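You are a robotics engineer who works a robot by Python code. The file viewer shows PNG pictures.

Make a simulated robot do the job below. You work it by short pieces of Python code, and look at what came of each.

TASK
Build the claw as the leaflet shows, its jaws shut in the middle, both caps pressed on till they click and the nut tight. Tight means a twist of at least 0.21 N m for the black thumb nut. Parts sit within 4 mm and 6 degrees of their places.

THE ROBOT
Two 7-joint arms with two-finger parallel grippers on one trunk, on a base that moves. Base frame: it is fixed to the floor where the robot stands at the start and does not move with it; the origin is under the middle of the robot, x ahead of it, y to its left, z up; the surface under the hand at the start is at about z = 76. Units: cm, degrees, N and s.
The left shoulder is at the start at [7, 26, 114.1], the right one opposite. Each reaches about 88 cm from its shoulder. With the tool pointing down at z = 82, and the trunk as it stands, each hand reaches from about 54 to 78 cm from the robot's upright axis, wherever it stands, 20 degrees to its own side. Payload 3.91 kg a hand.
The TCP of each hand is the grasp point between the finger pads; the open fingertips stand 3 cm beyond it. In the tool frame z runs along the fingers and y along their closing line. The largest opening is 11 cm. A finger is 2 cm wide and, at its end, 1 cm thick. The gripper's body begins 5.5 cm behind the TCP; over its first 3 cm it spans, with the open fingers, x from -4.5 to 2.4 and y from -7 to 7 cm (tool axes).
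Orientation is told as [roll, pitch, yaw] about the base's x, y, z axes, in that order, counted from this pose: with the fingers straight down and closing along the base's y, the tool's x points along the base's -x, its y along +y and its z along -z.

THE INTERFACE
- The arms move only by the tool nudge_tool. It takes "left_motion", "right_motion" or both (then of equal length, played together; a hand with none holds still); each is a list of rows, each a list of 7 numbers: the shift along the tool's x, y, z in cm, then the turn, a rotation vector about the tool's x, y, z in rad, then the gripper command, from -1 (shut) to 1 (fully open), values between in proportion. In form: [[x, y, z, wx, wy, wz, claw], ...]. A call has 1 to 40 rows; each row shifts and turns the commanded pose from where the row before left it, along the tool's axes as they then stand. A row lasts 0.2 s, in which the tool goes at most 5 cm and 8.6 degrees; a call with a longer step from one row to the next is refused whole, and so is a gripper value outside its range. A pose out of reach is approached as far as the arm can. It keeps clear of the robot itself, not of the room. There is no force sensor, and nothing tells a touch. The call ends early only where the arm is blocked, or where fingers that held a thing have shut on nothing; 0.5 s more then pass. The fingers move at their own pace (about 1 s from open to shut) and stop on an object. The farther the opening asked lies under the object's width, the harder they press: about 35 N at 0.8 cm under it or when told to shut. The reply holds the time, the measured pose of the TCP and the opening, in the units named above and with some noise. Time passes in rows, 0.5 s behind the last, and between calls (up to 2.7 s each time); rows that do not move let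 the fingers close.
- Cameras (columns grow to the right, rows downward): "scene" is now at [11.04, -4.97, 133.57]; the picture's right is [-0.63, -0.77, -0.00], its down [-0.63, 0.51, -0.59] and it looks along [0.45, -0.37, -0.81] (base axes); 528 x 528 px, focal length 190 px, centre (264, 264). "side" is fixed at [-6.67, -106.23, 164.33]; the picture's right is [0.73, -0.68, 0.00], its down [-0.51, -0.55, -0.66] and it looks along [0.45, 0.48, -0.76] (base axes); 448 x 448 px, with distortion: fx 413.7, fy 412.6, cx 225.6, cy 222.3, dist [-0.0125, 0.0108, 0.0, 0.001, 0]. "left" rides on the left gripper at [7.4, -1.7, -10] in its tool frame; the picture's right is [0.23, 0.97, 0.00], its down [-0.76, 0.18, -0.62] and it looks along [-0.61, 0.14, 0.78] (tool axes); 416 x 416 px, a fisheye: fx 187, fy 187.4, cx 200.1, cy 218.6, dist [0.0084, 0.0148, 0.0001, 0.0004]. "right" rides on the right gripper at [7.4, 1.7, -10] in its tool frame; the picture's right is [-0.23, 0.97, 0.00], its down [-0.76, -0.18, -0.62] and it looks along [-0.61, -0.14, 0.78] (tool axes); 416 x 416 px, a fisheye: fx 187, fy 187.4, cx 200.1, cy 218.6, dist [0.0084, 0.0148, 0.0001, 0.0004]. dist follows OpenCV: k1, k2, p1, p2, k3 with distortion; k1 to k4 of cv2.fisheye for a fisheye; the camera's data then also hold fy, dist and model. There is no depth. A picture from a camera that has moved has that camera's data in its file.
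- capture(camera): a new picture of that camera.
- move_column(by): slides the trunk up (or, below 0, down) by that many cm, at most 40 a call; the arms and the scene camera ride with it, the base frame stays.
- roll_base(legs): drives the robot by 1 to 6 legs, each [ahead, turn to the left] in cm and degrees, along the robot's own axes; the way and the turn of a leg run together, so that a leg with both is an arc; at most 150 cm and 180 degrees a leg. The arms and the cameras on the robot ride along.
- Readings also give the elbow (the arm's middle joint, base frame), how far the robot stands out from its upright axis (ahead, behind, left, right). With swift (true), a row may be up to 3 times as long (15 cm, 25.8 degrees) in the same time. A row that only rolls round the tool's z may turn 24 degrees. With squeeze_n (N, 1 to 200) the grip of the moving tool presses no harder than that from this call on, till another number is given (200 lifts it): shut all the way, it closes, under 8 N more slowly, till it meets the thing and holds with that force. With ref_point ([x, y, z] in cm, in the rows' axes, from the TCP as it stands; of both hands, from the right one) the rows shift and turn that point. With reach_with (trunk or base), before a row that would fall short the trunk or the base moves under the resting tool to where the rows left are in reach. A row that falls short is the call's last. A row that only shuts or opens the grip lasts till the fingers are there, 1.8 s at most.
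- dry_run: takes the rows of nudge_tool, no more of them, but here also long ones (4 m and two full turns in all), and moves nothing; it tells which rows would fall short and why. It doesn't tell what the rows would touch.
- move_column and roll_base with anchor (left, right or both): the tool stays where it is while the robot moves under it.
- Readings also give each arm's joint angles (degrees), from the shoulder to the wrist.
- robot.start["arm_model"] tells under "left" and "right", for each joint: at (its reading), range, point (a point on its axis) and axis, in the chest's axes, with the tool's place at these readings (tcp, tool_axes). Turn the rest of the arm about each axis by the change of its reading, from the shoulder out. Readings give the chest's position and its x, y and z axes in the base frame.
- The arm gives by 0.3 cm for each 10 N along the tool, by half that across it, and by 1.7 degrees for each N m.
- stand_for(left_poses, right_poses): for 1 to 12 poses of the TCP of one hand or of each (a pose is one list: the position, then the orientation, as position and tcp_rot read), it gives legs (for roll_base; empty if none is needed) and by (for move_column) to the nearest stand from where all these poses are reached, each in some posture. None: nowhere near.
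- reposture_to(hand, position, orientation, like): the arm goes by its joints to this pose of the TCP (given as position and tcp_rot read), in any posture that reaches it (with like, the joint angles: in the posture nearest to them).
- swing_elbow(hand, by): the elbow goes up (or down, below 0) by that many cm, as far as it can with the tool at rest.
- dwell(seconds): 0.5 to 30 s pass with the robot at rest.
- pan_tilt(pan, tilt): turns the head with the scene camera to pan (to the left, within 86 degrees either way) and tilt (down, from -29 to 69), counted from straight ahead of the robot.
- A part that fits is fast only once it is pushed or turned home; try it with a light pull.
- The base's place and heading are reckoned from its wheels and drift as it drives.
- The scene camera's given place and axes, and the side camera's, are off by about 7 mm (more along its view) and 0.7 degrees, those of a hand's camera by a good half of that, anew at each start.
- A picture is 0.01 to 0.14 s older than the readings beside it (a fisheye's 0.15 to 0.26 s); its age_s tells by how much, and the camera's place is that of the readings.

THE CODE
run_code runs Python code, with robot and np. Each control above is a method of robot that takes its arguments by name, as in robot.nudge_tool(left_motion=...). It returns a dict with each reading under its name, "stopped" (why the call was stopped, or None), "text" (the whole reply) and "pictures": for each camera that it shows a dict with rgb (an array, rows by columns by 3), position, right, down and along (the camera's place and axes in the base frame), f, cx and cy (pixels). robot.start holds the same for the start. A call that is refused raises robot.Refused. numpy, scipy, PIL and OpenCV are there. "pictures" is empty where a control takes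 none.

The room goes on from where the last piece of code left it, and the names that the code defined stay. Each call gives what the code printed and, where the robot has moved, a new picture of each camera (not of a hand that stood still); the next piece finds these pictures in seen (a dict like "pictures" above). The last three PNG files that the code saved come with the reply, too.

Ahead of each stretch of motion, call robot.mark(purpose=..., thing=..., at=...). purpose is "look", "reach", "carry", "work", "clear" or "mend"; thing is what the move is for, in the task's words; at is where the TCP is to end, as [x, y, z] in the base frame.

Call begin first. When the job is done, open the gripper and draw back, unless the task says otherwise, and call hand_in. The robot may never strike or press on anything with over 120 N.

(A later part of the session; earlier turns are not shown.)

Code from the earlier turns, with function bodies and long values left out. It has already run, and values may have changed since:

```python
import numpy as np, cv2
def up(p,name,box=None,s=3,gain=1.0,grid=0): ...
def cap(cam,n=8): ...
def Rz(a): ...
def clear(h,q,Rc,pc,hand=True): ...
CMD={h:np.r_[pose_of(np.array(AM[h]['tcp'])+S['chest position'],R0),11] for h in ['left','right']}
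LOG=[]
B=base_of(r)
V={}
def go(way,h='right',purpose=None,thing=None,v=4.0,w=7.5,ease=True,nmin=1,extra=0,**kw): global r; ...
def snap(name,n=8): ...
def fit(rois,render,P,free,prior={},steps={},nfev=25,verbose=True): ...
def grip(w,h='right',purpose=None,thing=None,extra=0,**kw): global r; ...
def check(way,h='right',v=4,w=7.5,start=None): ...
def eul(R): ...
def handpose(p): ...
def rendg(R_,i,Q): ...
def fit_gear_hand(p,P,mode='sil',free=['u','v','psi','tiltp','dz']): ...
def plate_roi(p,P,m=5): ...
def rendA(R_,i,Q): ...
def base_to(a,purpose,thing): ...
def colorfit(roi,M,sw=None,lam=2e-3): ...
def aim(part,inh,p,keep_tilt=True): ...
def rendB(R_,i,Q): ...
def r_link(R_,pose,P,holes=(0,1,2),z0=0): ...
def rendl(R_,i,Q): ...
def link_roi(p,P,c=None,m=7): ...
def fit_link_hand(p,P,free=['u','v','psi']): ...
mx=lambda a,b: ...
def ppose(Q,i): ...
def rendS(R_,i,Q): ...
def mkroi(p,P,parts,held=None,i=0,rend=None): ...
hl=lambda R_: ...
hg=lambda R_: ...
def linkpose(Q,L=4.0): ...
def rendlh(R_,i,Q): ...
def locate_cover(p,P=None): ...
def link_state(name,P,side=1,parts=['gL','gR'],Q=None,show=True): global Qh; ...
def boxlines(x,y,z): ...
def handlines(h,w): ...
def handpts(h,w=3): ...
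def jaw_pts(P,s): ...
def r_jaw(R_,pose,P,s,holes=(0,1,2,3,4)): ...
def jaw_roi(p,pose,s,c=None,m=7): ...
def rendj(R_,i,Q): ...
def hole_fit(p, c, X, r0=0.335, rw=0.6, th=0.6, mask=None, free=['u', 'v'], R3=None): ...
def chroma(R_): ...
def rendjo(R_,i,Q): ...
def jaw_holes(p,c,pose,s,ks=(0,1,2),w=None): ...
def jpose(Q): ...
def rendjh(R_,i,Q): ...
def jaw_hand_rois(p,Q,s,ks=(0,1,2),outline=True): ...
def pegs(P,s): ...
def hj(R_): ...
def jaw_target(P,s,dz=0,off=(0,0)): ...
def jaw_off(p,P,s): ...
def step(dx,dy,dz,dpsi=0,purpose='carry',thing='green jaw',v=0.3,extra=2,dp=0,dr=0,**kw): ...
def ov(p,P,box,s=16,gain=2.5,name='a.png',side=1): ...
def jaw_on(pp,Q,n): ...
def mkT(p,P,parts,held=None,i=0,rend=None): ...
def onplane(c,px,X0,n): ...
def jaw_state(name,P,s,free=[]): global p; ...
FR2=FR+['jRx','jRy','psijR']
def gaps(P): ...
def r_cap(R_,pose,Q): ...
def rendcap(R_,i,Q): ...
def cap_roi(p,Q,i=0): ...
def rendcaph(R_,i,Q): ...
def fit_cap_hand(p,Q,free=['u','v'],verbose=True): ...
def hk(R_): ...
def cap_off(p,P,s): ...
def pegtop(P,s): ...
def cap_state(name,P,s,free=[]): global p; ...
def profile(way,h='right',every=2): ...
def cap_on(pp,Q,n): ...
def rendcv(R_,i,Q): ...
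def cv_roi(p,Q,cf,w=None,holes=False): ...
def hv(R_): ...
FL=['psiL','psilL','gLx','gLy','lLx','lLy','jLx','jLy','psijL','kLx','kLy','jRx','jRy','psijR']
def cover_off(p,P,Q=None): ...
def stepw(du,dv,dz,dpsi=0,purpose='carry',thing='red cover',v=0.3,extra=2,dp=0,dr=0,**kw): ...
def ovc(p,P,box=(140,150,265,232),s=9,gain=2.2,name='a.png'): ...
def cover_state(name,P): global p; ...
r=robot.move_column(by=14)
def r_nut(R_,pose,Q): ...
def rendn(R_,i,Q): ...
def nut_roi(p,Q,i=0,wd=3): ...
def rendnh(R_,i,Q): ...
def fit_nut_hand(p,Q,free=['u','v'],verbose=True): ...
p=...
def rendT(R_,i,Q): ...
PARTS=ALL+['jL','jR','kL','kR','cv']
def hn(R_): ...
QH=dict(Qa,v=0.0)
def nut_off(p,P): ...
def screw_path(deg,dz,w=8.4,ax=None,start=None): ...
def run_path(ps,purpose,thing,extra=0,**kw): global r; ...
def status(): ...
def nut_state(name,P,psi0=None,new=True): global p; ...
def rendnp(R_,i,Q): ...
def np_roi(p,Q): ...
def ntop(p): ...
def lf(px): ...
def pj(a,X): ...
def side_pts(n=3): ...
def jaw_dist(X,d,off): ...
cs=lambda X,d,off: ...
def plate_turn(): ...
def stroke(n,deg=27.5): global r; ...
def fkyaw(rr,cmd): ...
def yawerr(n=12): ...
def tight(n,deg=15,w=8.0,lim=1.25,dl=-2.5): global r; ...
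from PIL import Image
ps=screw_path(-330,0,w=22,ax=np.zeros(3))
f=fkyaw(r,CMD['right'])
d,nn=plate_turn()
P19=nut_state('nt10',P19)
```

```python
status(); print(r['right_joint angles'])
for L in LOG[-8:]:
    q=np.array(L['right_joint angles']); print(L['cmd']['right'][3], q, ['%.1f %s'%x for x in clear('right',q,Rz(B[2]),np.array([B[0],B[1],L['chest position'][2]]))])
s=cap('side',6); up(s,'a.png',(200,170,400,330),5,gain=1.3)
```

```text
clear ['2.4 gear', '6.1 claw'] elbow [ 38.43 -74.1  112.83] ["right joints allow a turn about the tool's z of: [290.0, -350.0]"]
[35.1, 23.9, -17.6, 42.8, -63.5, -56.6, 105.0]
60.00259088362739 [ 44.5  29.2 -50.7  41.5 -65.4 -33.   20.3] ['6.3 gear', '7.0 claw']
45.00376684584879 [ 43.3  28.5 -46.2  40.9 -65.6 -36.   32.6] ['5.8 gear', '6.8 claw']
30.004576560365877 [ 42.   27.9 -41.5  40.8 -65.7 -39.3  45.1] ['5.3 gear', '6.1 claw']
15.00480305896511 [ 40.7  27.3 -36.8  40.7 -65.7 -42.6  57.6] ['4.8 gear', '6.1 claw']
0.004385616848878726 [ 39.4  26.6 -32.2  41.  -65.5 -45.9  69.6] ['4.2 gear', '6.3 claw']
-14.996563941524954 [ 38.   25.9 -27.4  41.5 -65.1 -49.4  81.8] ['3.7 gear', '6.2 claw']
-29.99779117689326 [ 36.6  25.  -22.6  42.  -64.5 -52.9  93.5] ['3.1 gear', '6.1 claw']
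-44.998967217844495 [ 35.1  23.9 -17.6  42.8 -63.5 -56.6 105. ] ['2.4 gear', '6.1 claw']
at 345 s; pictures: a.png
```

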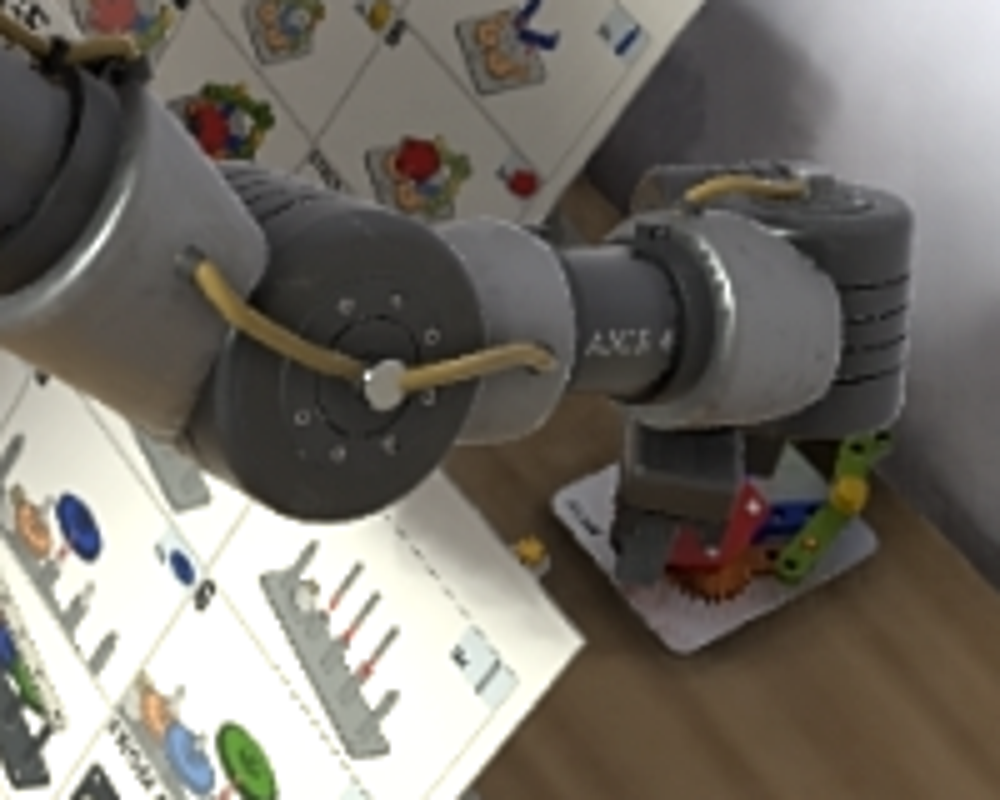

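```python
stepw(0,0,0.68,purpose='work',thing='black thumb nut',v=0.4,extra=0); print('fk',fkyaw(r,CMD['right']))
grip(3.8,purpose='work',thing='black thumb nut'); print('fk',fkyaw(r,CMD['right']))
ps=screw_path(-270,0,w=23,ax=np.zeros(3))
run_path(ps,'work','black thumb nut'); print('fk',fkyaw(r,CMD['right'])); status()
P19=nut_state('nt11',P19,psi0=-3.5)
try: print(ntop(p))
except Exception as e: print(e)
```

```text
2 rows; stopped None t 345.9 cmd [ 63.66 -73.05  81.98 -45.     0.71   0.22   0.  ] err [-0.6   0.64 -0.44  0.8  -0.51  0.08] w 2.8 q [34.6, 24.1, -17.2, 44.1, -64.3, -57.0, 106.1] zc 139.92
fk 0.7712379093141806
grip 3.82 None 346.6 [-0.59  0.65 -0.44  0.3  -0.61 -0.42]
fk 0.20959081672896218
12 rows; stopped None t 349.5 cmd [ 63.66 -73.05  81.98 225.    -0.22   0.71   3.8 ] err [-0.58  0.62 -0.46  1.1   0.42 -0.71] w 3.82 q [58.8, 31.5, -97.6, 48.8, -54.7, -4.9, -118.2]
fk 0.9505199511449973
clear ['8.2 claw', '5.8 claw'] elbow [ 44.72 -76.86 121.93] ["right joints allow a turn about the tool's z of: [360.0, -80.0]"]
nt11 cam-derived err [-0.323, 0.736, -0.355, 0.984, 0.515, -0.605]
cost 2881 u=66.418(0.004) v=-72.411(0.004) z=76.731(0.007) psi=-2.177(0.040)
nut bottom - stud top (u,v,z) [0.007, -0.032, -1.078] psi rel plate 228.17 plate psi -2.18 tilt [0.25 0.1 ]
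cost 152 ntop=3.017(0.027)
3.0166258364870577
at 350 s; pictures: scene, right, side, a.png
```

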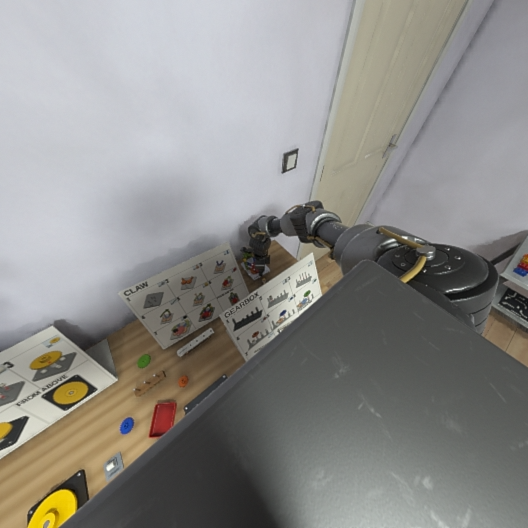

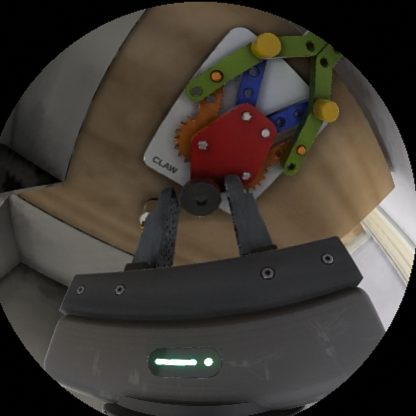

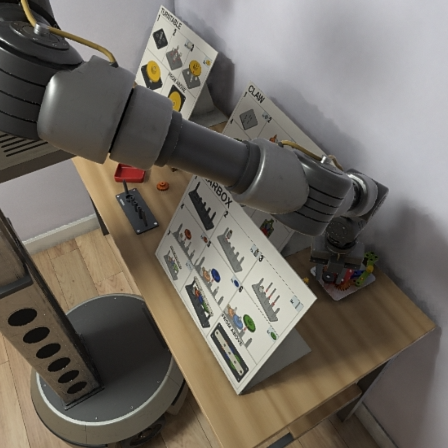

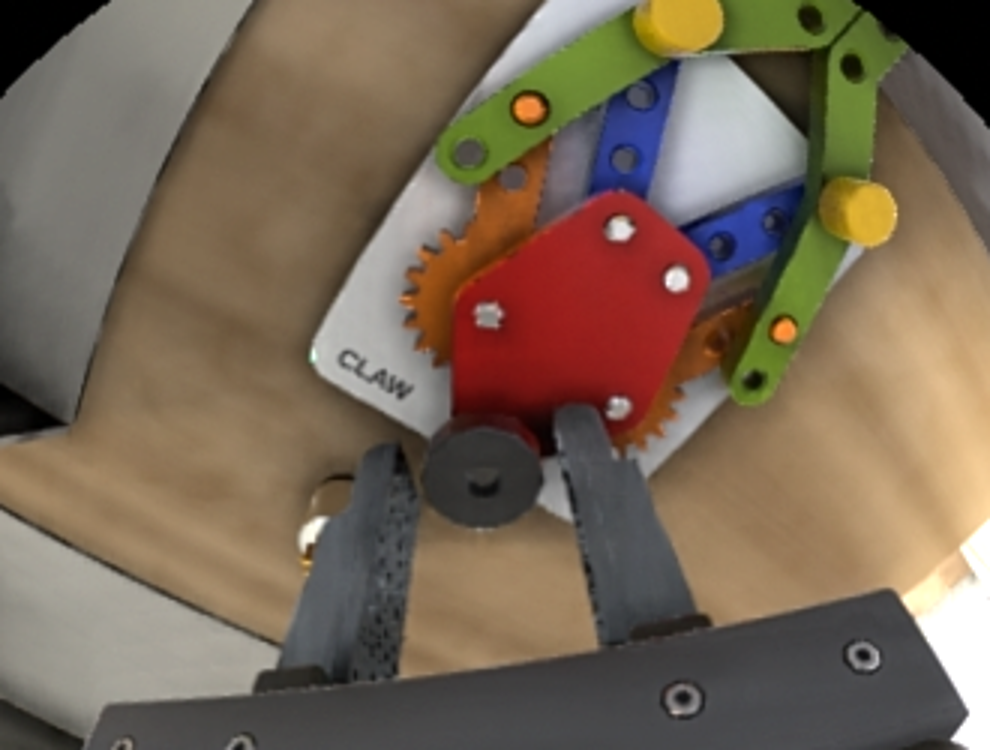

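```python
grip(0,purpose='work',thing='black thumb nut'); print('fk',fkyaw(r,CMD['right']))
ps=np.r_[screw_path(2,0.8,w=1,ax=np.zeros(3))]; ps=np.r_[ps,screw_path(8,0,w=8,ax=np.zeros(3),start=ps[-1])]
run_path(ps,'work','black thumb nut'); f=fkyaw(r,CMD['right']); print('fk',f); d,nn=plate_turn(); print(d,nn)
if d is not None and d>-2.5 and r['right_grip_width']<2.9 and f<1.3: print(tight(6,deg=10,w=10,dl=-2.5,lim=1.3))
P19=nut_state('nt12',P19)
```

```text
grip 2.82 None 350.3 [  -0.56    0.65   -0.38 -359.5     0.52   -0.61]
fk 0.4036471727281423
3 rows; stopped None t 351.3 cmd [ 63.66 -73.05  81.18 215.    -0.34   0.66   0.  ] err [-0.56  0.65  0.41  0.7   0.54 -0.46] w 2.82 q [57.8, 31.0, -94.5, 46.9, -55.9, -5.9, -110.3]
fk 0.6294790110241024
0.0 51
t 351.9 psi 205.0 err [-0.55  0.67  0.4   0.5 ] fk 0.57 w 2.78 plate 0.5 51 None
t 352.5 psi 195.0 err [-0.55  0.67  0.4   0.7 ] fk 0.67 w 2.78 plate 0.5 50 None
t 353.1 psi 185.0 err [-0.55  0.67  0.4   0.7 ] fk 0.62 w 2.78 plate 0.75 50 None
t 353.7 psi 175.0 err [-0.54  0.68  0.39  0.7 ] fk 0.64 w 2.78 plate 0.25 73 None
t 354.3 psi 165.0 err [-0.54  0.68  0.39  0.7 ] fk 0.68 w 2.78 plate 0.25 74 None
t 354.9 psi 155.0 err [-0.53  0.68  0.39  0.6 ] fk 0.61 w 2.78 plate 0.5 71 None
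True
nt12 cam-derived err [-0.237, 0.736, 0.501, 0.536, 0.948, 0.154]
cost 2776 u=66.504(0.004) v=-72.613(0.004) z=76.767(0.008) psi=-5.045(0.042)
nut bottom - stud top (u,v,z) [-0.01, 0.023, -1.057] psi rel plate 160.58 plate psi -5.05 tilt [0.16 0.19]
at 355 s; pictures: scene, right, side, a.png
```

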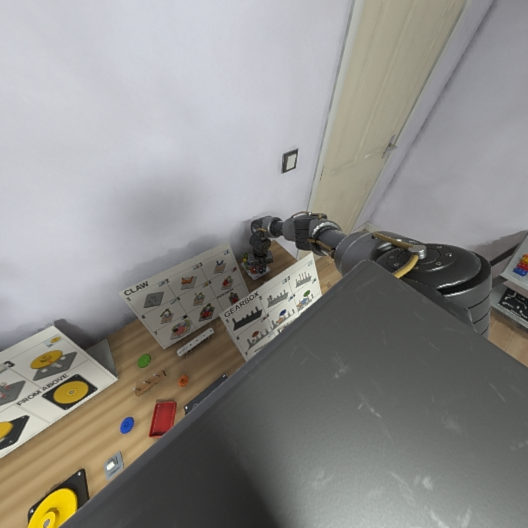

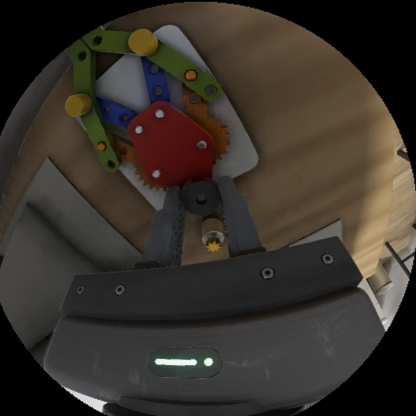

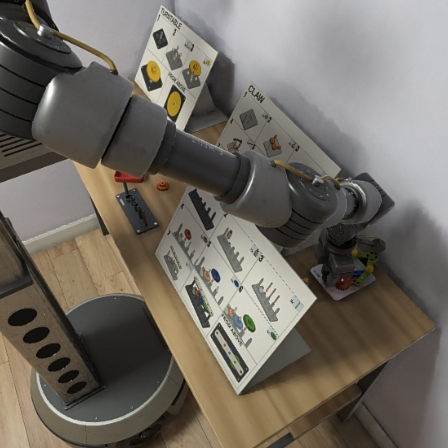

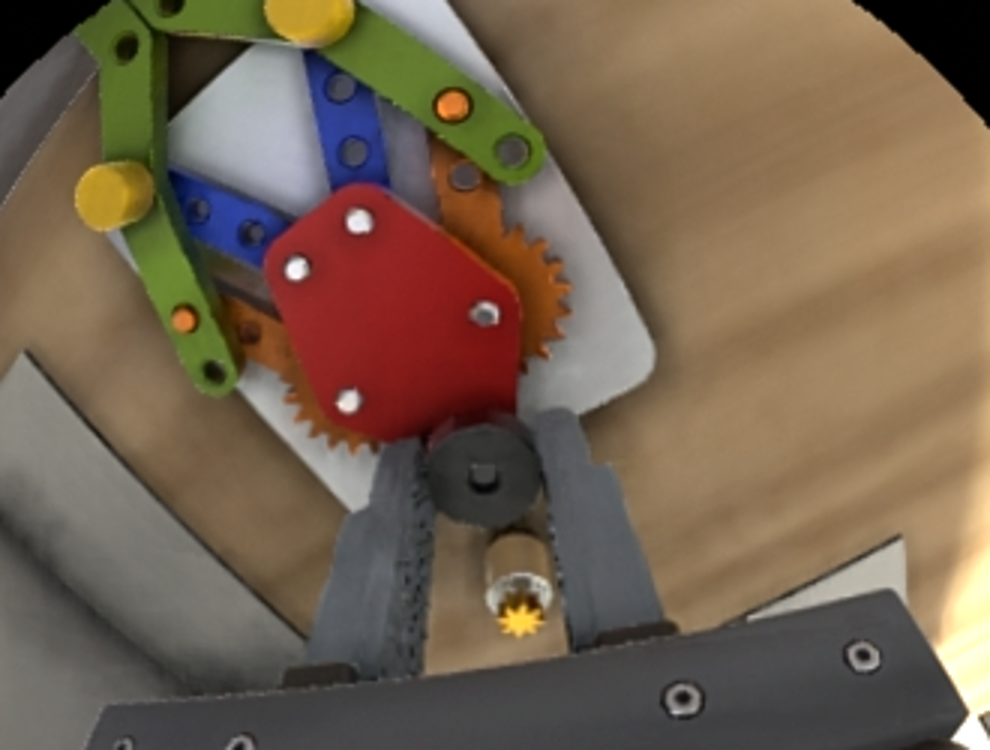

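```python
print(tight(12,deg=15,w=15,dl=-2.75,lim=1.2))
P19=nut_state('nt13',P19); status()
try: print(ntop(p))
except Exception as e: print(e)
```

```text
t 355.5 psi 140.0 err [-0.53  0.68  0.38  0.7 ] fk 0.87 w 2.78 plate 0.25 75 None
t 356.1 psi 125.0 err [-0.52  0.68  0.38  0.7 ] fk 0.77 w 2.78 plate -1.25 36 None
t 356.7 psi 110.0 err [-0.52  0.68  0.37  0.7 ] fk 0.66 w 2.78 plate -1.75 27 None
t 357.3 psi 95.0 err [-0.44  0.67  0.39  0.9 ] fk 0.96 w 2.78 plate 0.25 66 None
t 358.0 psi 80.0 err [-0.44  0.67  0.39  1.  ] fk 1.09 w 2.78 plate -0.25 74 None
t 358.8 psi 65.0 err [-0.44  0.67  0.38  1.3 ] fk 1.21 w 2.78 plate 0.0 61 None
False
nt13 cam-derived err [-0.363, 0.524, 0.547, 1.069, 0.189, 0.526]
cost 1291 u=66.311(0.009) v=-72.795(0.005) z=76.966(0.012) psi=-3.798(0.063)
nut bottom - stud top (u,v,z) [0.089, 0.068, -1.21] psi rel plate 69.87 plate psi -3.80 tilt [ 0.11 -0.22]
clear ['6.0 gear', '7.1 claw'] elbow [ 41.36 -75.8  117.08] ["right joints allow a turn about the tool's z of: [360.0, -240.0]"]
cost 294 ntop=2.954(0.020)
2.9540634871404703
at 359 s; pictures: scene, right, side, a.png
```

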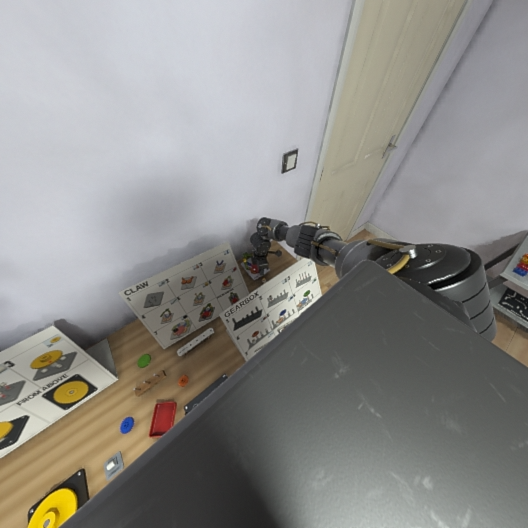

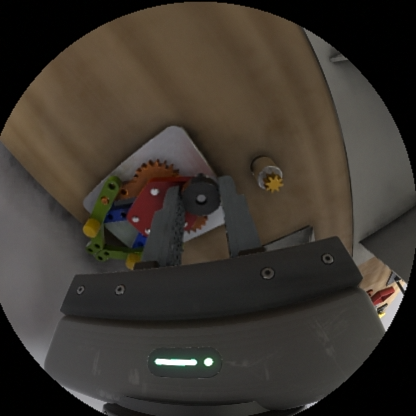

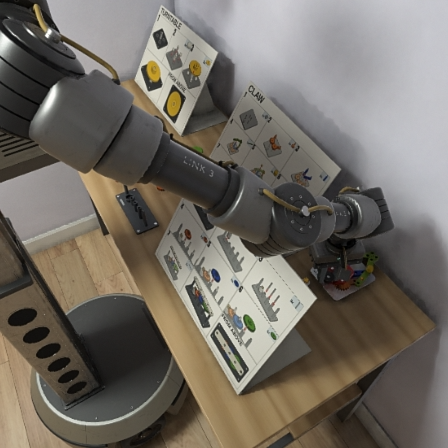

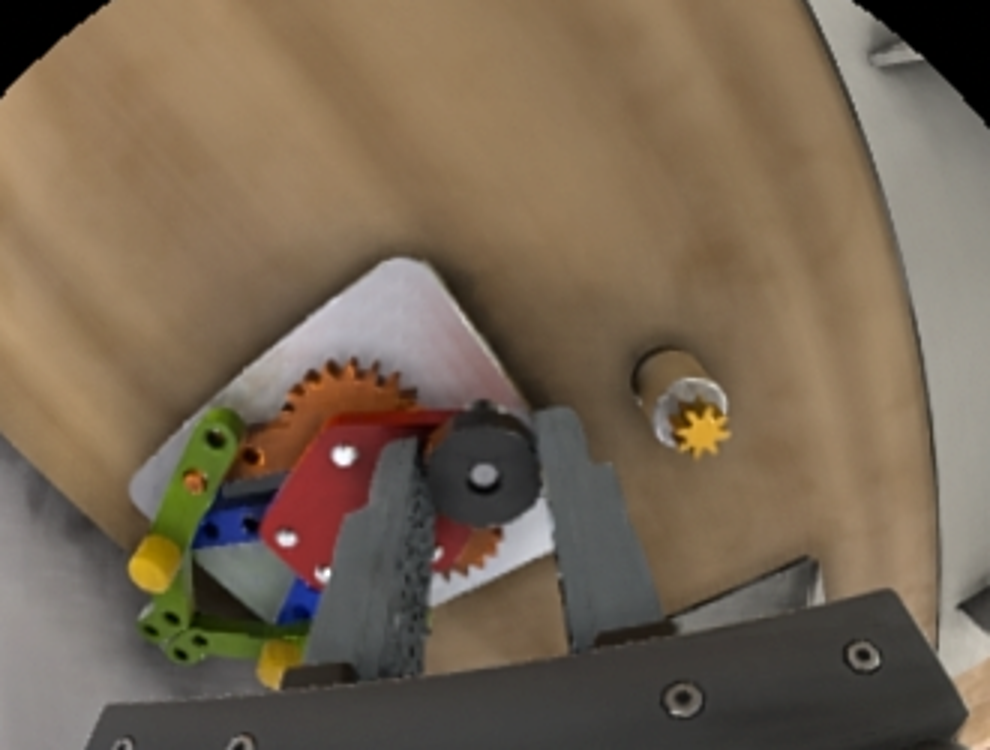

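```python
run_path(screw_path(15,0,w=7.5,ax=np.zeros(3)),'work','black thumb nut',extra=2); print('fk',fkyaw(r,CMD['right']),plate_turn())
P19=nut_state('nt14',P19)
```

```text
4 rows; stopped None t 359.6 cmd [ 63.66 -73.05  81.18  50.     0.16  -0.73   0.  ] err [-0.5   0.68  0.34  1.6   0.14  0.83] w 2.8 q [42.9, 28.2, -44.4, 40.2, -65.3, -36.7, 25.2]
fk 1.630681981178725 (np.float64(-0.25), 67)
nt14 cam-derived err [-0.379, 0.484, 0.541, 1.565, 0.103, 0.806]
cost 1136 u=66.263(0.011) v=-72.765(0.005) z=77.036(0.015) psi=-3.383(0.075)
nut bottom - stud top (u,v,z) [0.112, 0.032, -1.285] psi rel plate 54.95 plate psi -3.38 tilt [0.22 0.08]
at 360 s; pictures: scene, right, side, a.png
```

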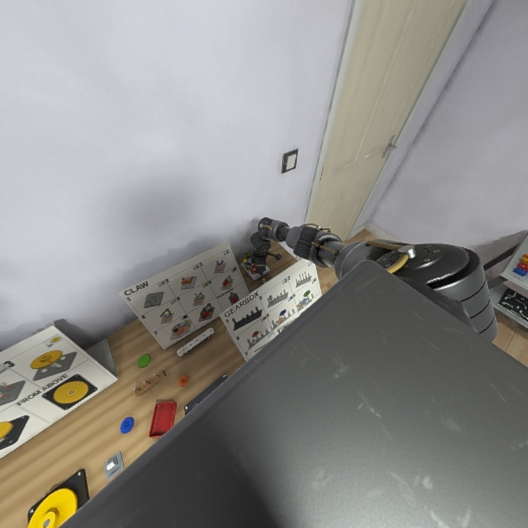

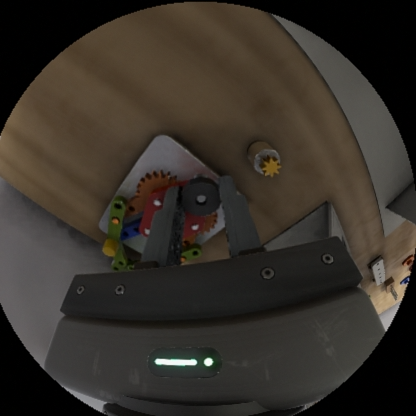

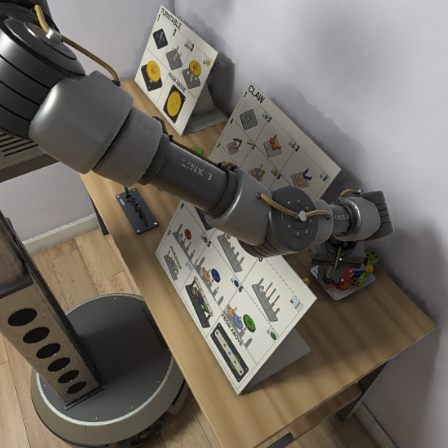

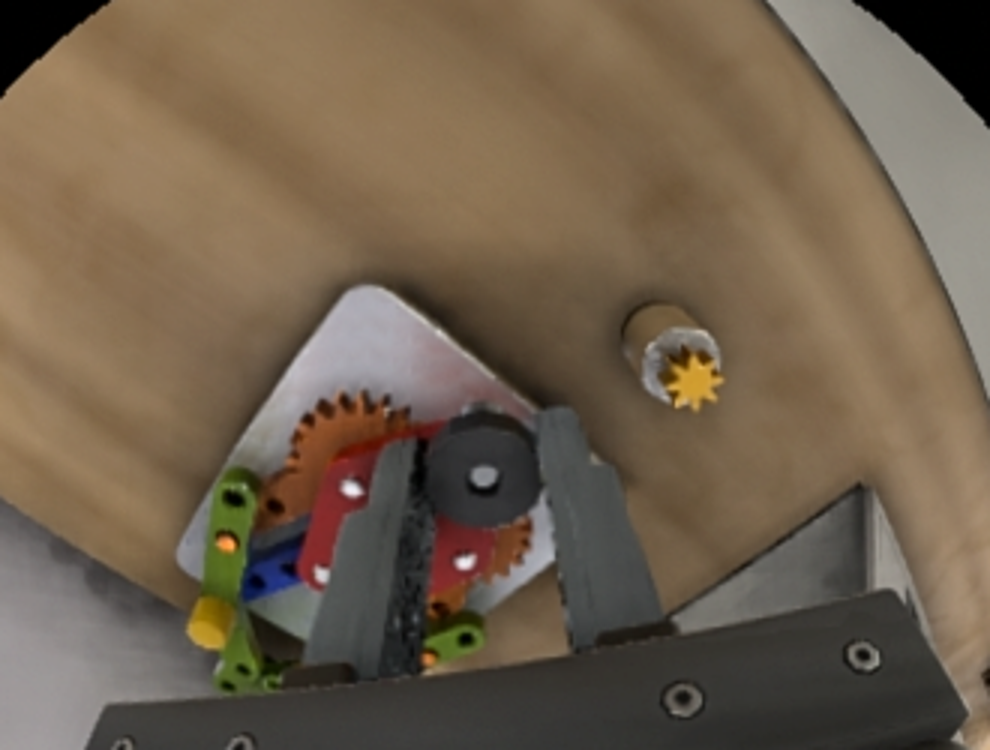

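```python
# lowest commanded heights and their z errors
for nme in ['n1c','n2a','n2d','n2h','n3a','n3b','n3c','n5a','nt1','nt2','nt3','nt4','nt7','nt8','nt10','nt12','nt13','nt14']:
    q=V[nme]
    if q['w']>3: continue
    Q,_=fit_nut_hand(q,dict(QH),['v','z'],verbose=False)
    Q2,_=fit_nut_hand(q,dict(QH),['u','v','z'],verbose=False)
    print(nme,'psi %.0f'%q['cmd'][3],'z(u fixed) %.3f'%Q['z'],' free: u %.3f v %.3f z %.3f'%(Q2['u'],Q2['v'],Q2['z']))
for i,L in list(enumerate(LOG))[140:175]:
    c=L['cmd']['right']; print(i,L['clock'],np.round(c[[0,1,2,3,6]],2),'z read',L['right_position'][2],'err %.2f'%(L['right_position'][2]-c[2]),L['right_grip_width'])
```

```text
n1c psi 270 z(u fixed) -3.181  free: u 0.158 v -0.079 z -3.414
n2a psi 290 z(u fixed) -3.184  free: u 0.160 v -0.048 z -3.412
n2d psi 290 z(u fixed) -3.187  free: u 0.050 v -0.018 z -3.261
n2h psi 290 z(u fixed) -3.189  free: u 0.017 v -0.013 z -3.216
n3a psi 200 z(u fixed) -3.210  free: u -0.005 v -0.007 z -3.206
n3b psi 82 z(u fixed) -3.177  free: u 0.055 v -0.027 z -3.259
n3c psi -18 z(u fixed) -3.211  free: u -0.004 v 0.003 z -3.207
n5a psi 117 z(u fixed) -2.975  free: u 0.194 v -0.042 z -3.238
nt1 psi 117 z(u fixed) -2.980  free: u 0.200 v -0.053 z -3.251
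nt2 psi 105 z(u fixed) -2.959  free: u 0.189 v -0.024 z -3.209
nt3 psi 45 z(u fixed) -2.875  free: u -0.009 v -0.012 z -2.862
nt4 psi -45 z(u fixed) -2.877  free: u 0.001 v 0.074 z -2.883
nt7 psi 150 z(u fixed) -2.954  free: u 0.002 v -0.020 z -2.961
nt8 psi -45 z(u fixed) -2.873  free: u 0.079 v 0.005 z -3.019
nt10 psi -45 z(u fixed) -3.300  free: u -0.391 v -0.062 z -2.615
nt12 psi 155 z(u fixed) -2.985  free: u 0.006 v -0.010 z -2.998
nt13 psi 65 z(u fixed) -2.958  free: u 0.108 v -0.027 z -3.122
nt14 psi 50 z(u fixed) -3.109  free: u 0.246 v -0.023 z -3.267
140 265.2 [ 63.56 -73.12  84.92 290.     0.  ] z read 84.69 err -0.23 2.81
141 266.5 [ 63.81 -73.1   83.22 290.     0.  ] z read 82.98 err -0.24 2.81
142 267.4 [ 63.79 -73.13  83.   290.     0.  ] z read 82.79 err -0.21 2.81
143 268.0 [ 63.79 -73.18  83.   290.     0.  ] z read 82.8 err -0.20 2.81
144 268.4 [ 63.78 -73.22  83.   290.     0.  ] z read 82.8 err -0.20 2.81
145 269.7 [ 63.76 -73.21  82.65 290.     0.  ] z read 82.71 err 0.06 2.81
146 271.2 [ 63.69 -73.12  82.78 290.     0.  ] z read 82.49 err -0.29 2.81
147 272.5 [ 63.69 -73.13  82.43 290.     0.  ] z read 82.11 err -0.32 2.81
148 273.8 [ 63.69 -73.14  82.08 290.     0.  ] z read 82.1 err 0.02 2.81
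149 276.5 [ 63.46 -73.03  82.02 200.     0.  ] z read 82.17 err 0.15 2.81
150 280.0 [ 63.63 -72.82  82.06  82.     0.  ] z read 82.18 err 0.12 2.81
151 282.9 [ 63.76 -73.02  82.03 -18.     0.  ] z read 82.08 err 0.05 2.81
152 283.6 [ 63.76 -73.02  82.33 -18.     0.  ] z read 82.08 err -0.25 2.81
153 284.1 [ 63.76 -73.02  82.33 -18.     3.8 ] z read 82.0 err -0.33 3.82
154 286.6 [ 63.62 -72.98  82.33 132.     3.8 ] z read 82.03 err -0.30 3.82
155 288.9 [ 63.66 -73.05  82.33 282.     3.8 ] z read 82.03 err -0.30 3.82
156 289.6 [ 63.66 -73.05  82.33 282.     0.  ] z read 81.99 err -0.34 2.82
157 290.5 [ 63.66 -73.05  81.99 282.     0.  ] z read 81.99 err 0.00 2.82
158 296.2 [ 63.66 -73.05  81.44 117.     0.  ] z read 81.84 err 0.40 2.82
159 296.9 [ 63.66 -73.05  81.44 105.     0.  ] z read 81.84 err 0.40 2.82
160 297.7 [ 63.66 -73.05  81.44  90.     0.  ] z read 81.83 err 0.39 2.82
161 298.8 [ 63.66 -73.05  81.44  75.     0.  ] z read 81.82 err 0.38 2.82
162 299.6 [ 63.66 -73.05  81.44  60.     0.  ] z read 81.82 err 0.38 2.82
163 300.4 [ 63.66 -73.05  81.44  45.     0.  ] z read 81.81 err 0.37 2.82
164 301.2 [ 63.66 -73.05  81.44  22.5    0.  ] z read 81.8 err 0.36 2.82
165 302.1 [ 63.66 -73.05  81.44   0.     0.  ] z read 81.8 err 0.36 2.82
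166 302.8 [ 63.66 -73.05  81.44 -22.5    0.  ] z read 81.97 err 0.53 2.82
167 303.6 [ 63.66 -73.05  81.44 -45.     0.  ] z read 81.96 err 0.52 2.82
168 304.4 [ 63.66 -73.05  82.19 -45.     0.  ] z read 81.97 err -0.22 2.82
169 304.9 [ 63.66 -73.05  82.19 -45.     3.8 ] z read 81.97 err -0.22 3.8
170 308.4 [ 63.66 -73.05  82.19 285.     3.8 ] z read 81.77 err -0.42 3.8
171 309.2 [ 63.66 -73.05  82.19 285.     0.  ] z read 81.76 err -0.43 2.82
172 310.2 [ 63.66 -73.05  81.44 270.     0.  ] z read 81.75 err 0.31 2.82
173 311.0 [ 63.66 -73.05  81.44 255.     0.  ] z read 81.74 err 0.30 2.82
174 311.7 [ 63.66 -73.05  81.44 240.     0.  ] z read 81.73 err 0.29 2.82
at 360 s; pictures: none, as the robot has not moved
```

```python
c=CMD['right'].copy()
a=c.copy(); a[2]+=4.0; a[6]=4.5
b=np.array([62.5,-74.0,100,80,0,0,11.0])
check([a,b])
try: profile([a,b])
except Exception as e: print(e)
```

```text
arm (np.float64(5.7), 'gear', [64.0, -73.0, 82.0]) hand (np.float64(7.1), 'claw', [64.0, -73.0, 82.0]) q [ 75.  47. -92.  82. -76.  -8.  44.] (6, 'every row is in reach')
[ 64. -73.  82.  50.] 5.7 gear | 7.1 claw [ 43.  29. -44.  43. -66. -38.  28.]
[ 64. -73.  86.  50.] 7.5 gear | 7.1 claw [ 43.  32. -41.  51. -75. -41.  36.]
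[ 64. -73.  90.  53.] 10.7 claw | 7.7 claw [ 53.  38. -64.  62. -76. -25.  51.]
[ 63. -73.  94.  60.] 11.7 wall | 9.2 claw [ 61.  42. -77.  70. -76. -17.  53.]
[ 63. -74.  96.  67.] 11.8 wall | 10.1 claw [ 67.  45. -84.  76. -76. -13.  51.]
[ 63. -74.  99.  75.] 12.0 wall | 10.5 claw [ 72.  46. -89.  80. -76. -10.  47.]
[ 62. -74. 100.  80.] 12.2 wall | 10.9 claw [ 75.  47. -92.  82. -76.  -8.  44.]
at 360 s; pictures: scene, side
```

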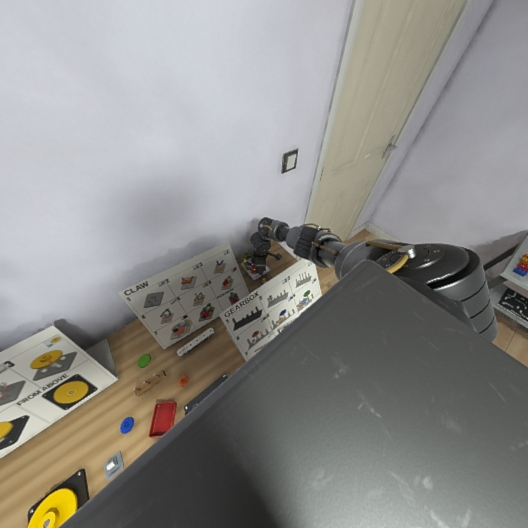

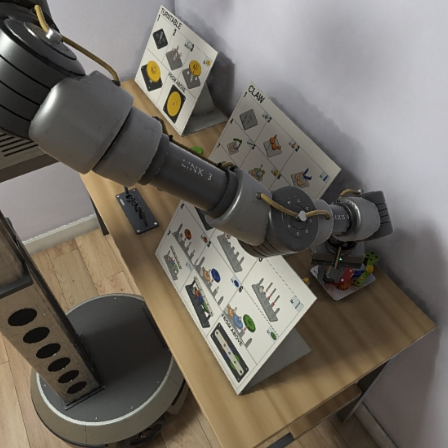

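```python
stepw(0,0,0.7,purpose='clear',thing='black thumb nut',v=0.4,extra=0); print('fk',fkyaw(r,CMD['right']))
grip(4.2,purpose='clear',thing='black thumb nut'); print('fk',fkyaw(r,CMD['right']))
c=CMD['right'].copy(); a=c.copy(); a[2]+=3.0; a[6]=4.6
m=np.array([63.7,-73.3,89,78,0,0,6.0])
if check([a,m]): go([a,m],purpose='clear',thing='black thumb nut',extra=1)
p=snap('fin1',12); up(p,'a.png',(50,70,300,280),4,gain=1.8)
```

```text
2 rows; stopped None t 360.5 cmd [ 63.66 -73.05  81.88  50.     0.16  -0.73   0.  ] err [-0.53  0.69 -0.35  1.    0.14  0.93] w 2.8 q [42.4, 28.7, -43.9, 41.9, -66.0, -37.4, 27.0] zc 139.98
fk 0.8384084636077489
grip 4.21 None 361.1 [-0.56  0.62 -0.35  0.7  -0.26  0.93]
fk 0.7254560170180184
arm (np.float64(6.1), 'gear', [64.0, -73.0, 83.0]) hand (np.float64(7.1), 'claw', [64.0, -73.0, 83.0]) q [ 52.  37. -61.  58. -76. -27.  22.] (5, 'every row is in reach')
7 rows; stopped None t 362.9 cmd [ 63.7 -73.3  89.   78.    0.    0.    6. ] err [-0.46  0.54 -0.33  0.5   0.3   0.5 ] w 6.09 q [50.5, 36.2, -58.2, 57.4, -77.1, -28.1, 20.7] zc 139.97
fin1 cam-derived err [-0.354, 0.47, -0.188, 0.501, 0.248, 0.677]
at 363 s; pictures: scene, right, side, a.png
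```

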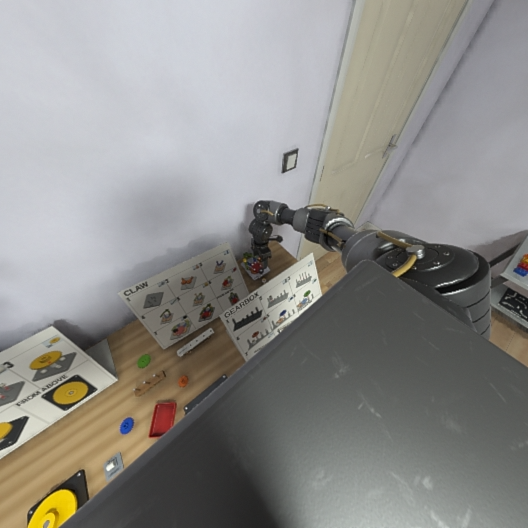

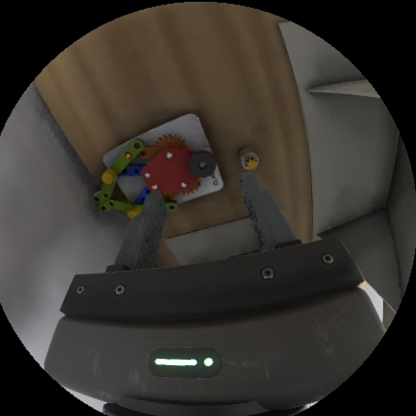

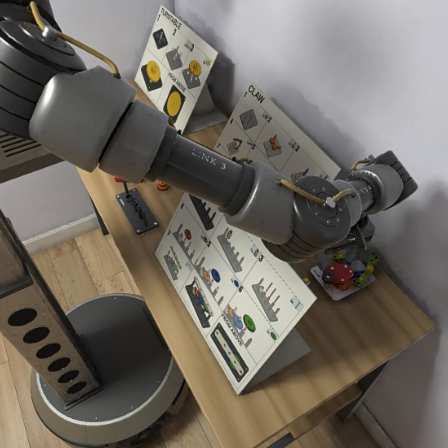

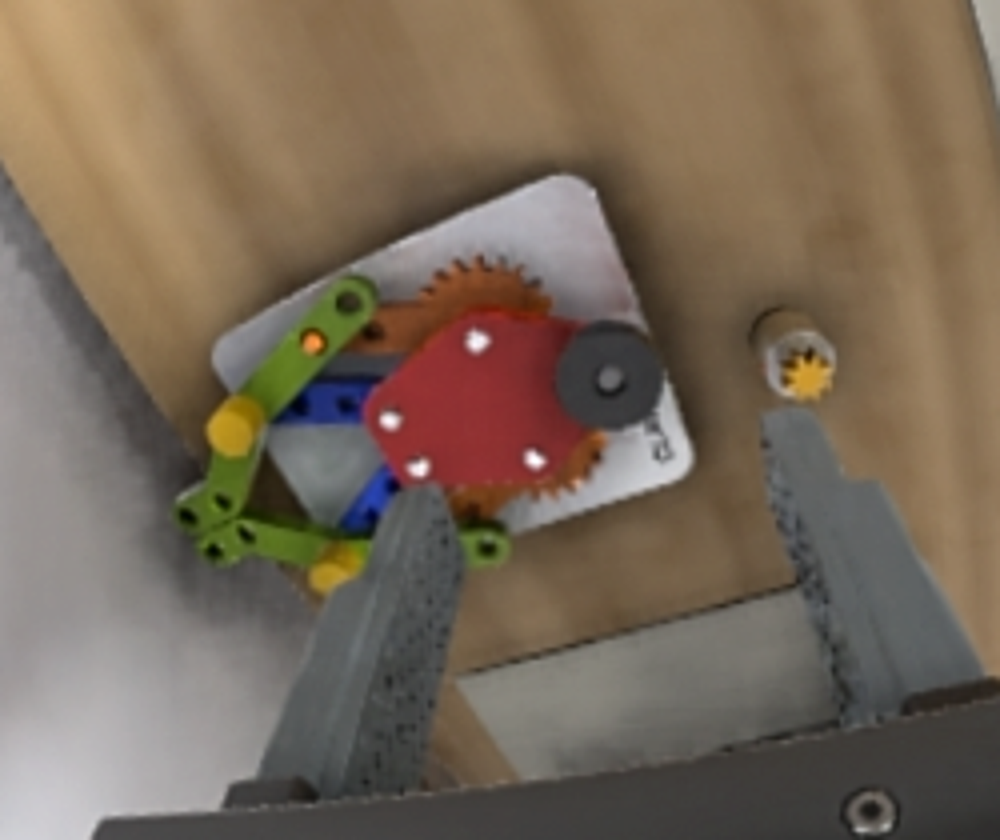

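```python
print(FL,FR2)
for nme in ['nt11','nt12','fin1']:
    q=V[nme]; P=dict(q['P']) if 'P' in q else dict(P19,u=66.3,v=-72.7,psi=-2.6,z=76.88)
    for it in range(3): P=fit([mkT(q,P,PARTS)],rendT,P,['u','v','z','psi'],verbose=False) if nme=='fin1' else P
    for it in range(3): P=fit([mkT(q,P,PARTS,hn if nme!='fin1' else None)],rendT,P,['jLx','jLy','psijL','jRx','jRy','psijR'],verbose=it==2)
    print(nme,'plate',round(P['u'],2),round(P['v'],2),round(P['psi'],2)); print(gaps(P))
up(V['fin1'],'a.png',(85,165,145,225),14,gain=2.0)
```

```text
['psiL', 'psilL', 'gLx', 'gLy', 'lLx', 'lLy', 'jLx', 'jLy', 'psijL', 'kLx', 'kLy', 'jRx', 'jRy', 'psijR'] ['psiL', 'psiR', 'psilL', 'psilR', 'gLx', 'gLy', 'gRx', 'gRy', 'lLx', 'lRx', 'lLy', 'lRy', 'jLx', 'jLy', 'psijL', 'jRx', 'jRy', 'psijR']
cost 2836 jLx=4.295(0.013) jLy=4.053(0.010) psijL=-17.329(0.161) jRx=4.323(0.016) jRy=-4.041(0.012) psijR=17.710(0.146)
nt11 plate 66.42 -72.41 -2.18
left face y [np.float64(0.06), np.float64(0.07)] right face y [np.float64(-0.01), np.float64(-0.01)]
None
cost 2736 jLx=4.293(0.016) jLy=4.043(0.012) psijL=-17.340(0.158) jRx=4.319(0.015) jRy=-4.037(0.010) psijR=17.970(0.153)
nt12 plate 66.5 -72.61 -5.05
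left face y [np.float64(0.05), np.float64(0.06)] right face y [np.float64(0.03), np.float64(0.03)]
None
cost 1162 jLx=4.274(0.030) jLy=4.036(0.029) psijL=-17.208(0.298) jRx=4.359(0.026) jRy=-3.996(0.021) psijR=17.592(0.272)
fin1 plate 66.29 -72.73 -3.55
left face y [np.float64(0.05), np.float64(0.07)] right face y [np.float64(0.03), np.float64(0.02)]
None
at 363 s; pictures: a.png
```

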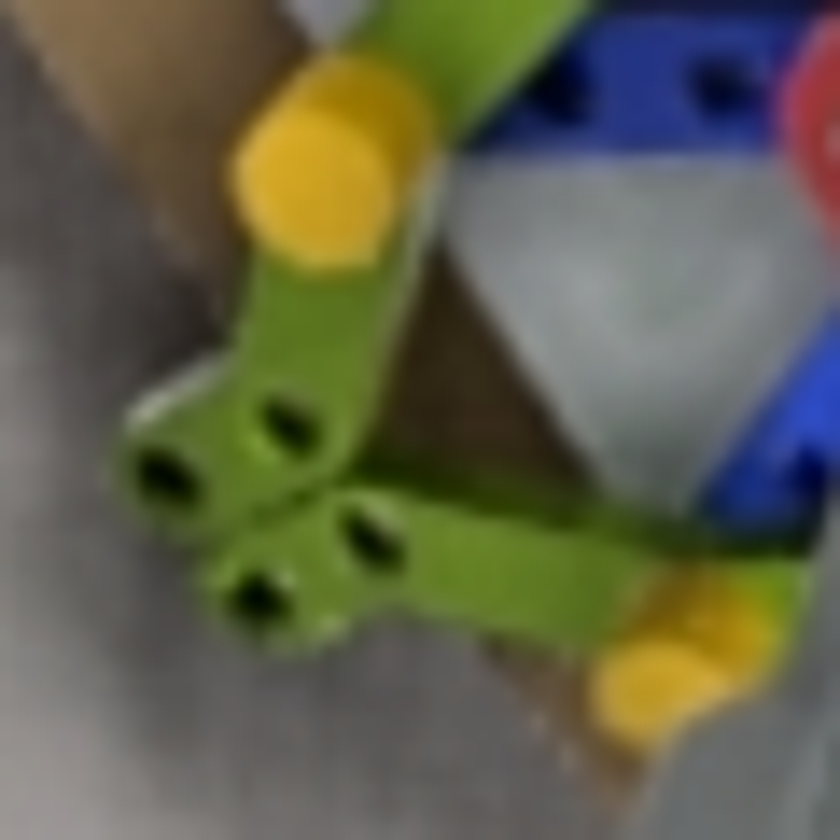

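```python
b=np.array([61.5,-74.5,104,78,0,0,11.0])
if check([b]): go([b],purpose='clear',thing='claw',extra=1)
p=snap('fin2',10); up(p,'a.png',(110,70,270,190),6,gain=1.8)
s=cap('side',8); up(s,'b.png',(290,230,400,320),8,gain=1.4)
print(r['right_grip_width'],r['left_grip_width'])
```

```text
arm (np.float64(10.8), 'claw', [64.0, -73.0, 90.0]) hand (np.float64(8.6), 'claw', [64.0, -73.0, 90.0]) q [ 84.  50. -99.  89. -76.  -4.  51.] (4, 'every row is in reach')
7 rows; stopped None t 364.5 cmd [ 61.5 -74.5 104.   78.    0.    0.   11. ] err [-0.47  0.48 -0.31  0.5   0.4   0.5 ] w 11.01 q [75.4, 50.1, -84.8, 87.1, -83.5, -8.3, 47.8] zc 140.03
fin2 cam-derived err [-0.283, 0.298, -0.275, 0.35, 0.418, 0.593]
11.01 11.0
at 365 s; pictures: scene, right, side, a.png, b.png
```

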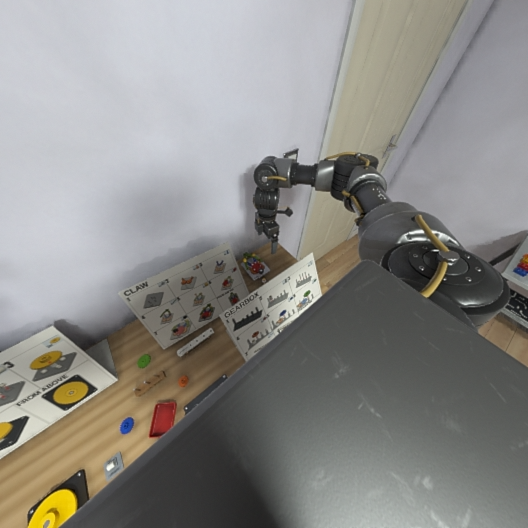

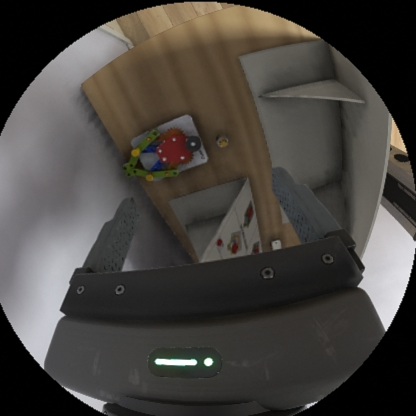

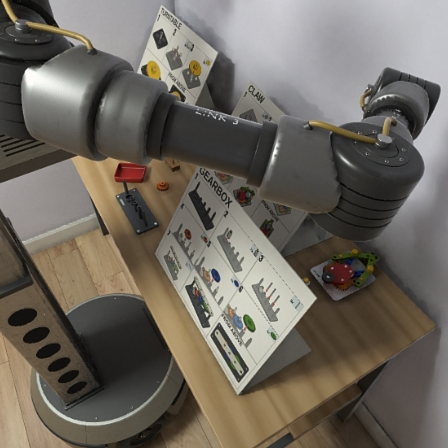

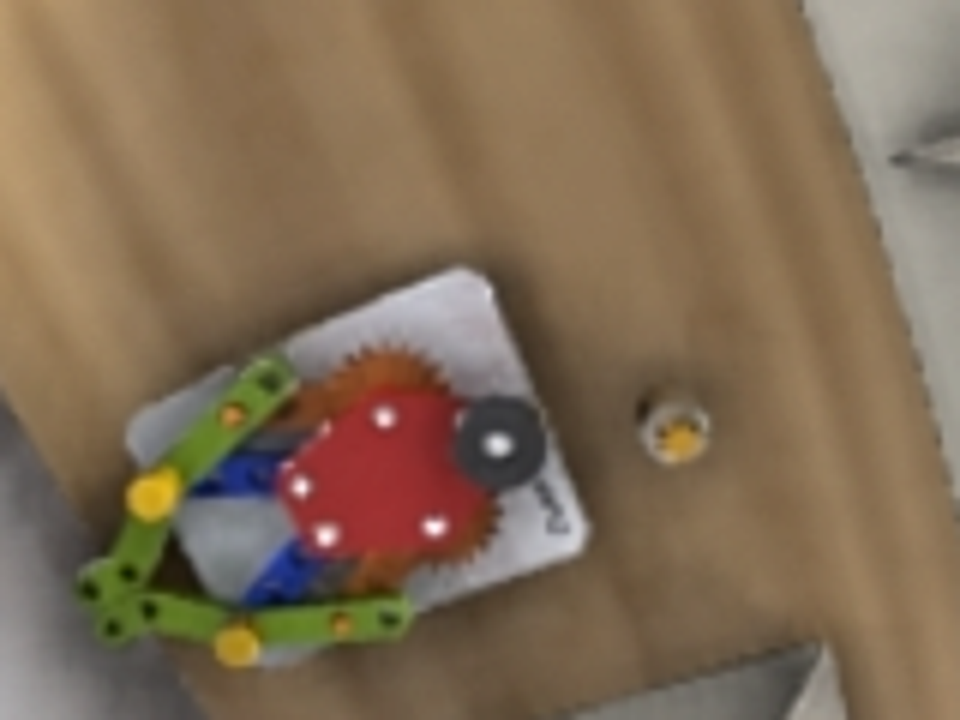

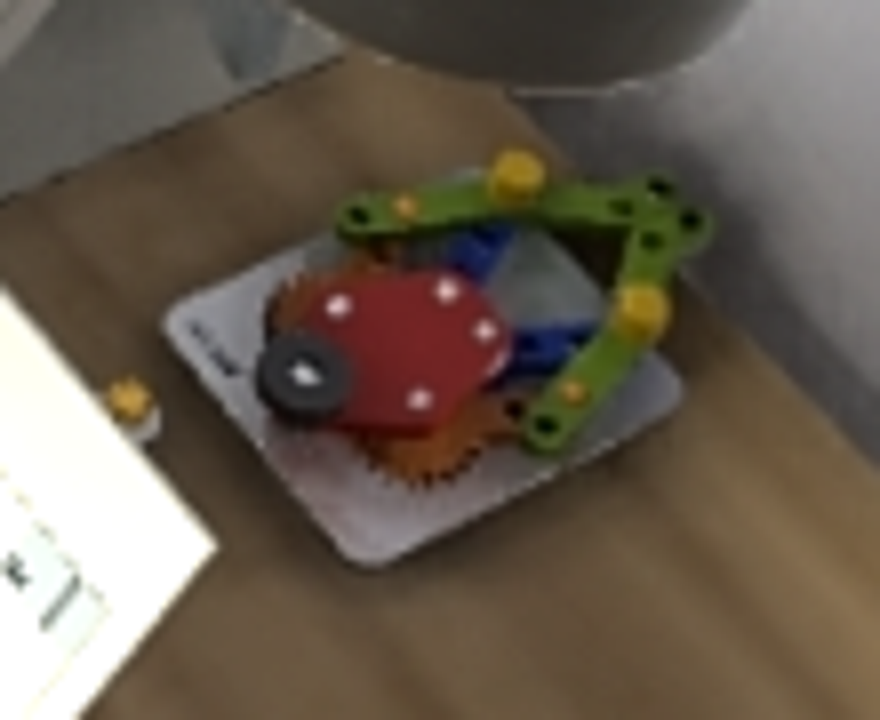

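```python
s0=robot.start['pictures']['side']['rgb']; s1=np.clip(s['rgb'],0,255).astype(np.uint8)
Image.fromarray(np.hstack([np.asarray(s0).astype(np.uint8),s1])).resize((1792,896),Image.BICUBIC).save('a.png')
```

```text
at 365 s; pictures: a.png
```

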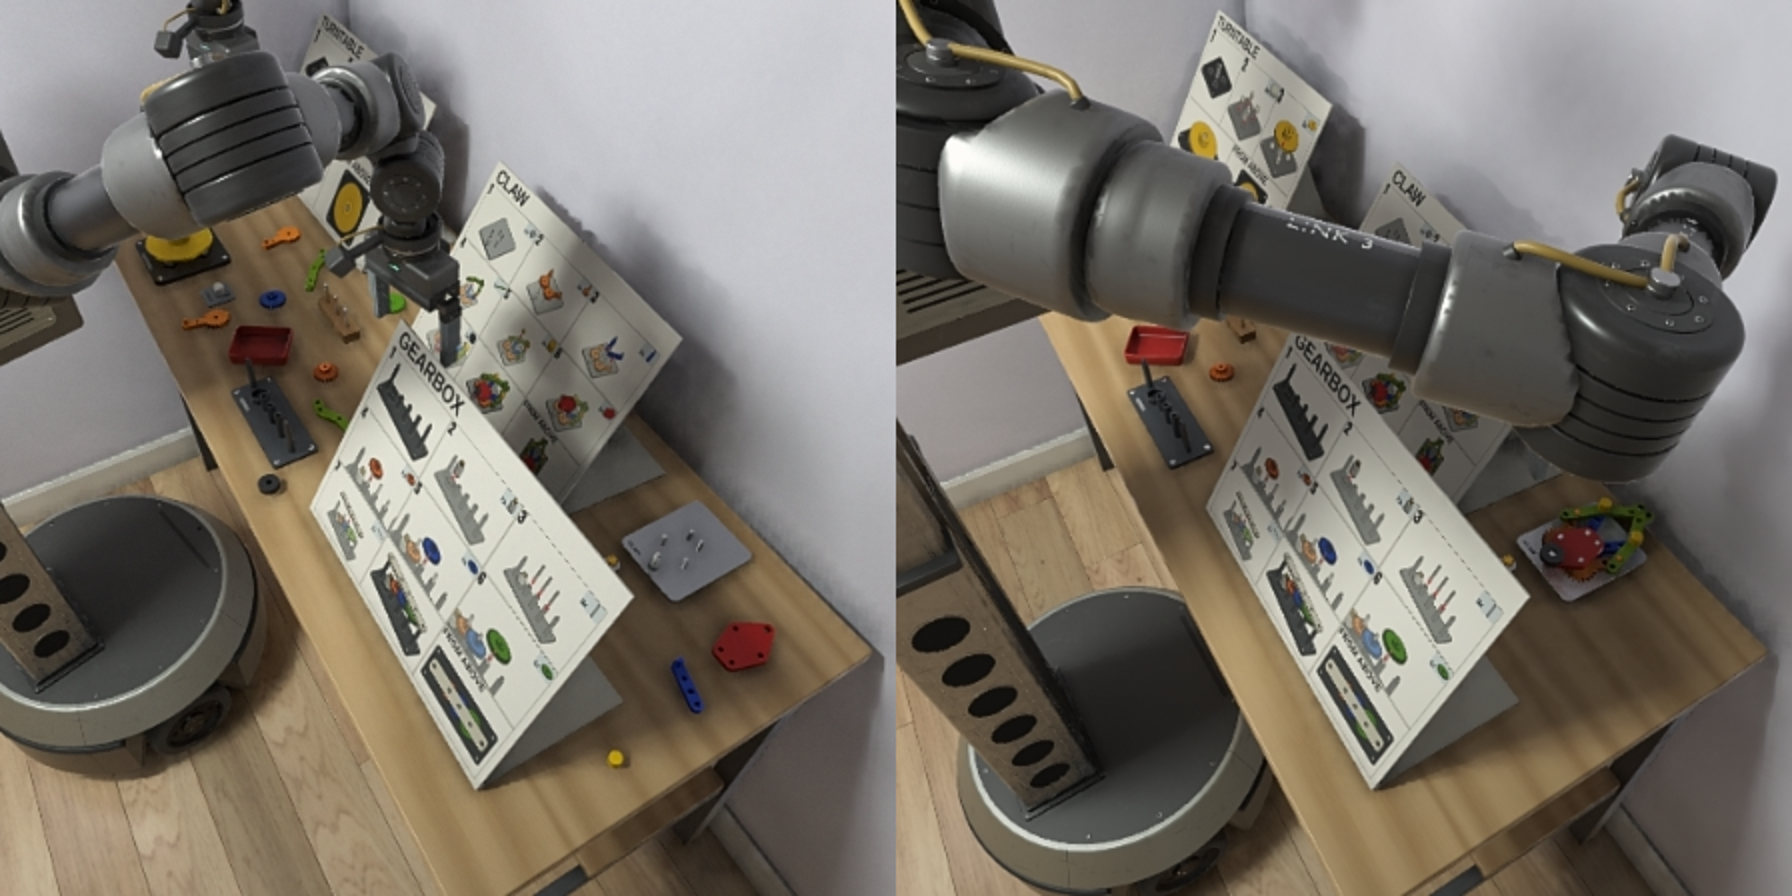

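Request:
hand_in()

```text
Handed in.
```

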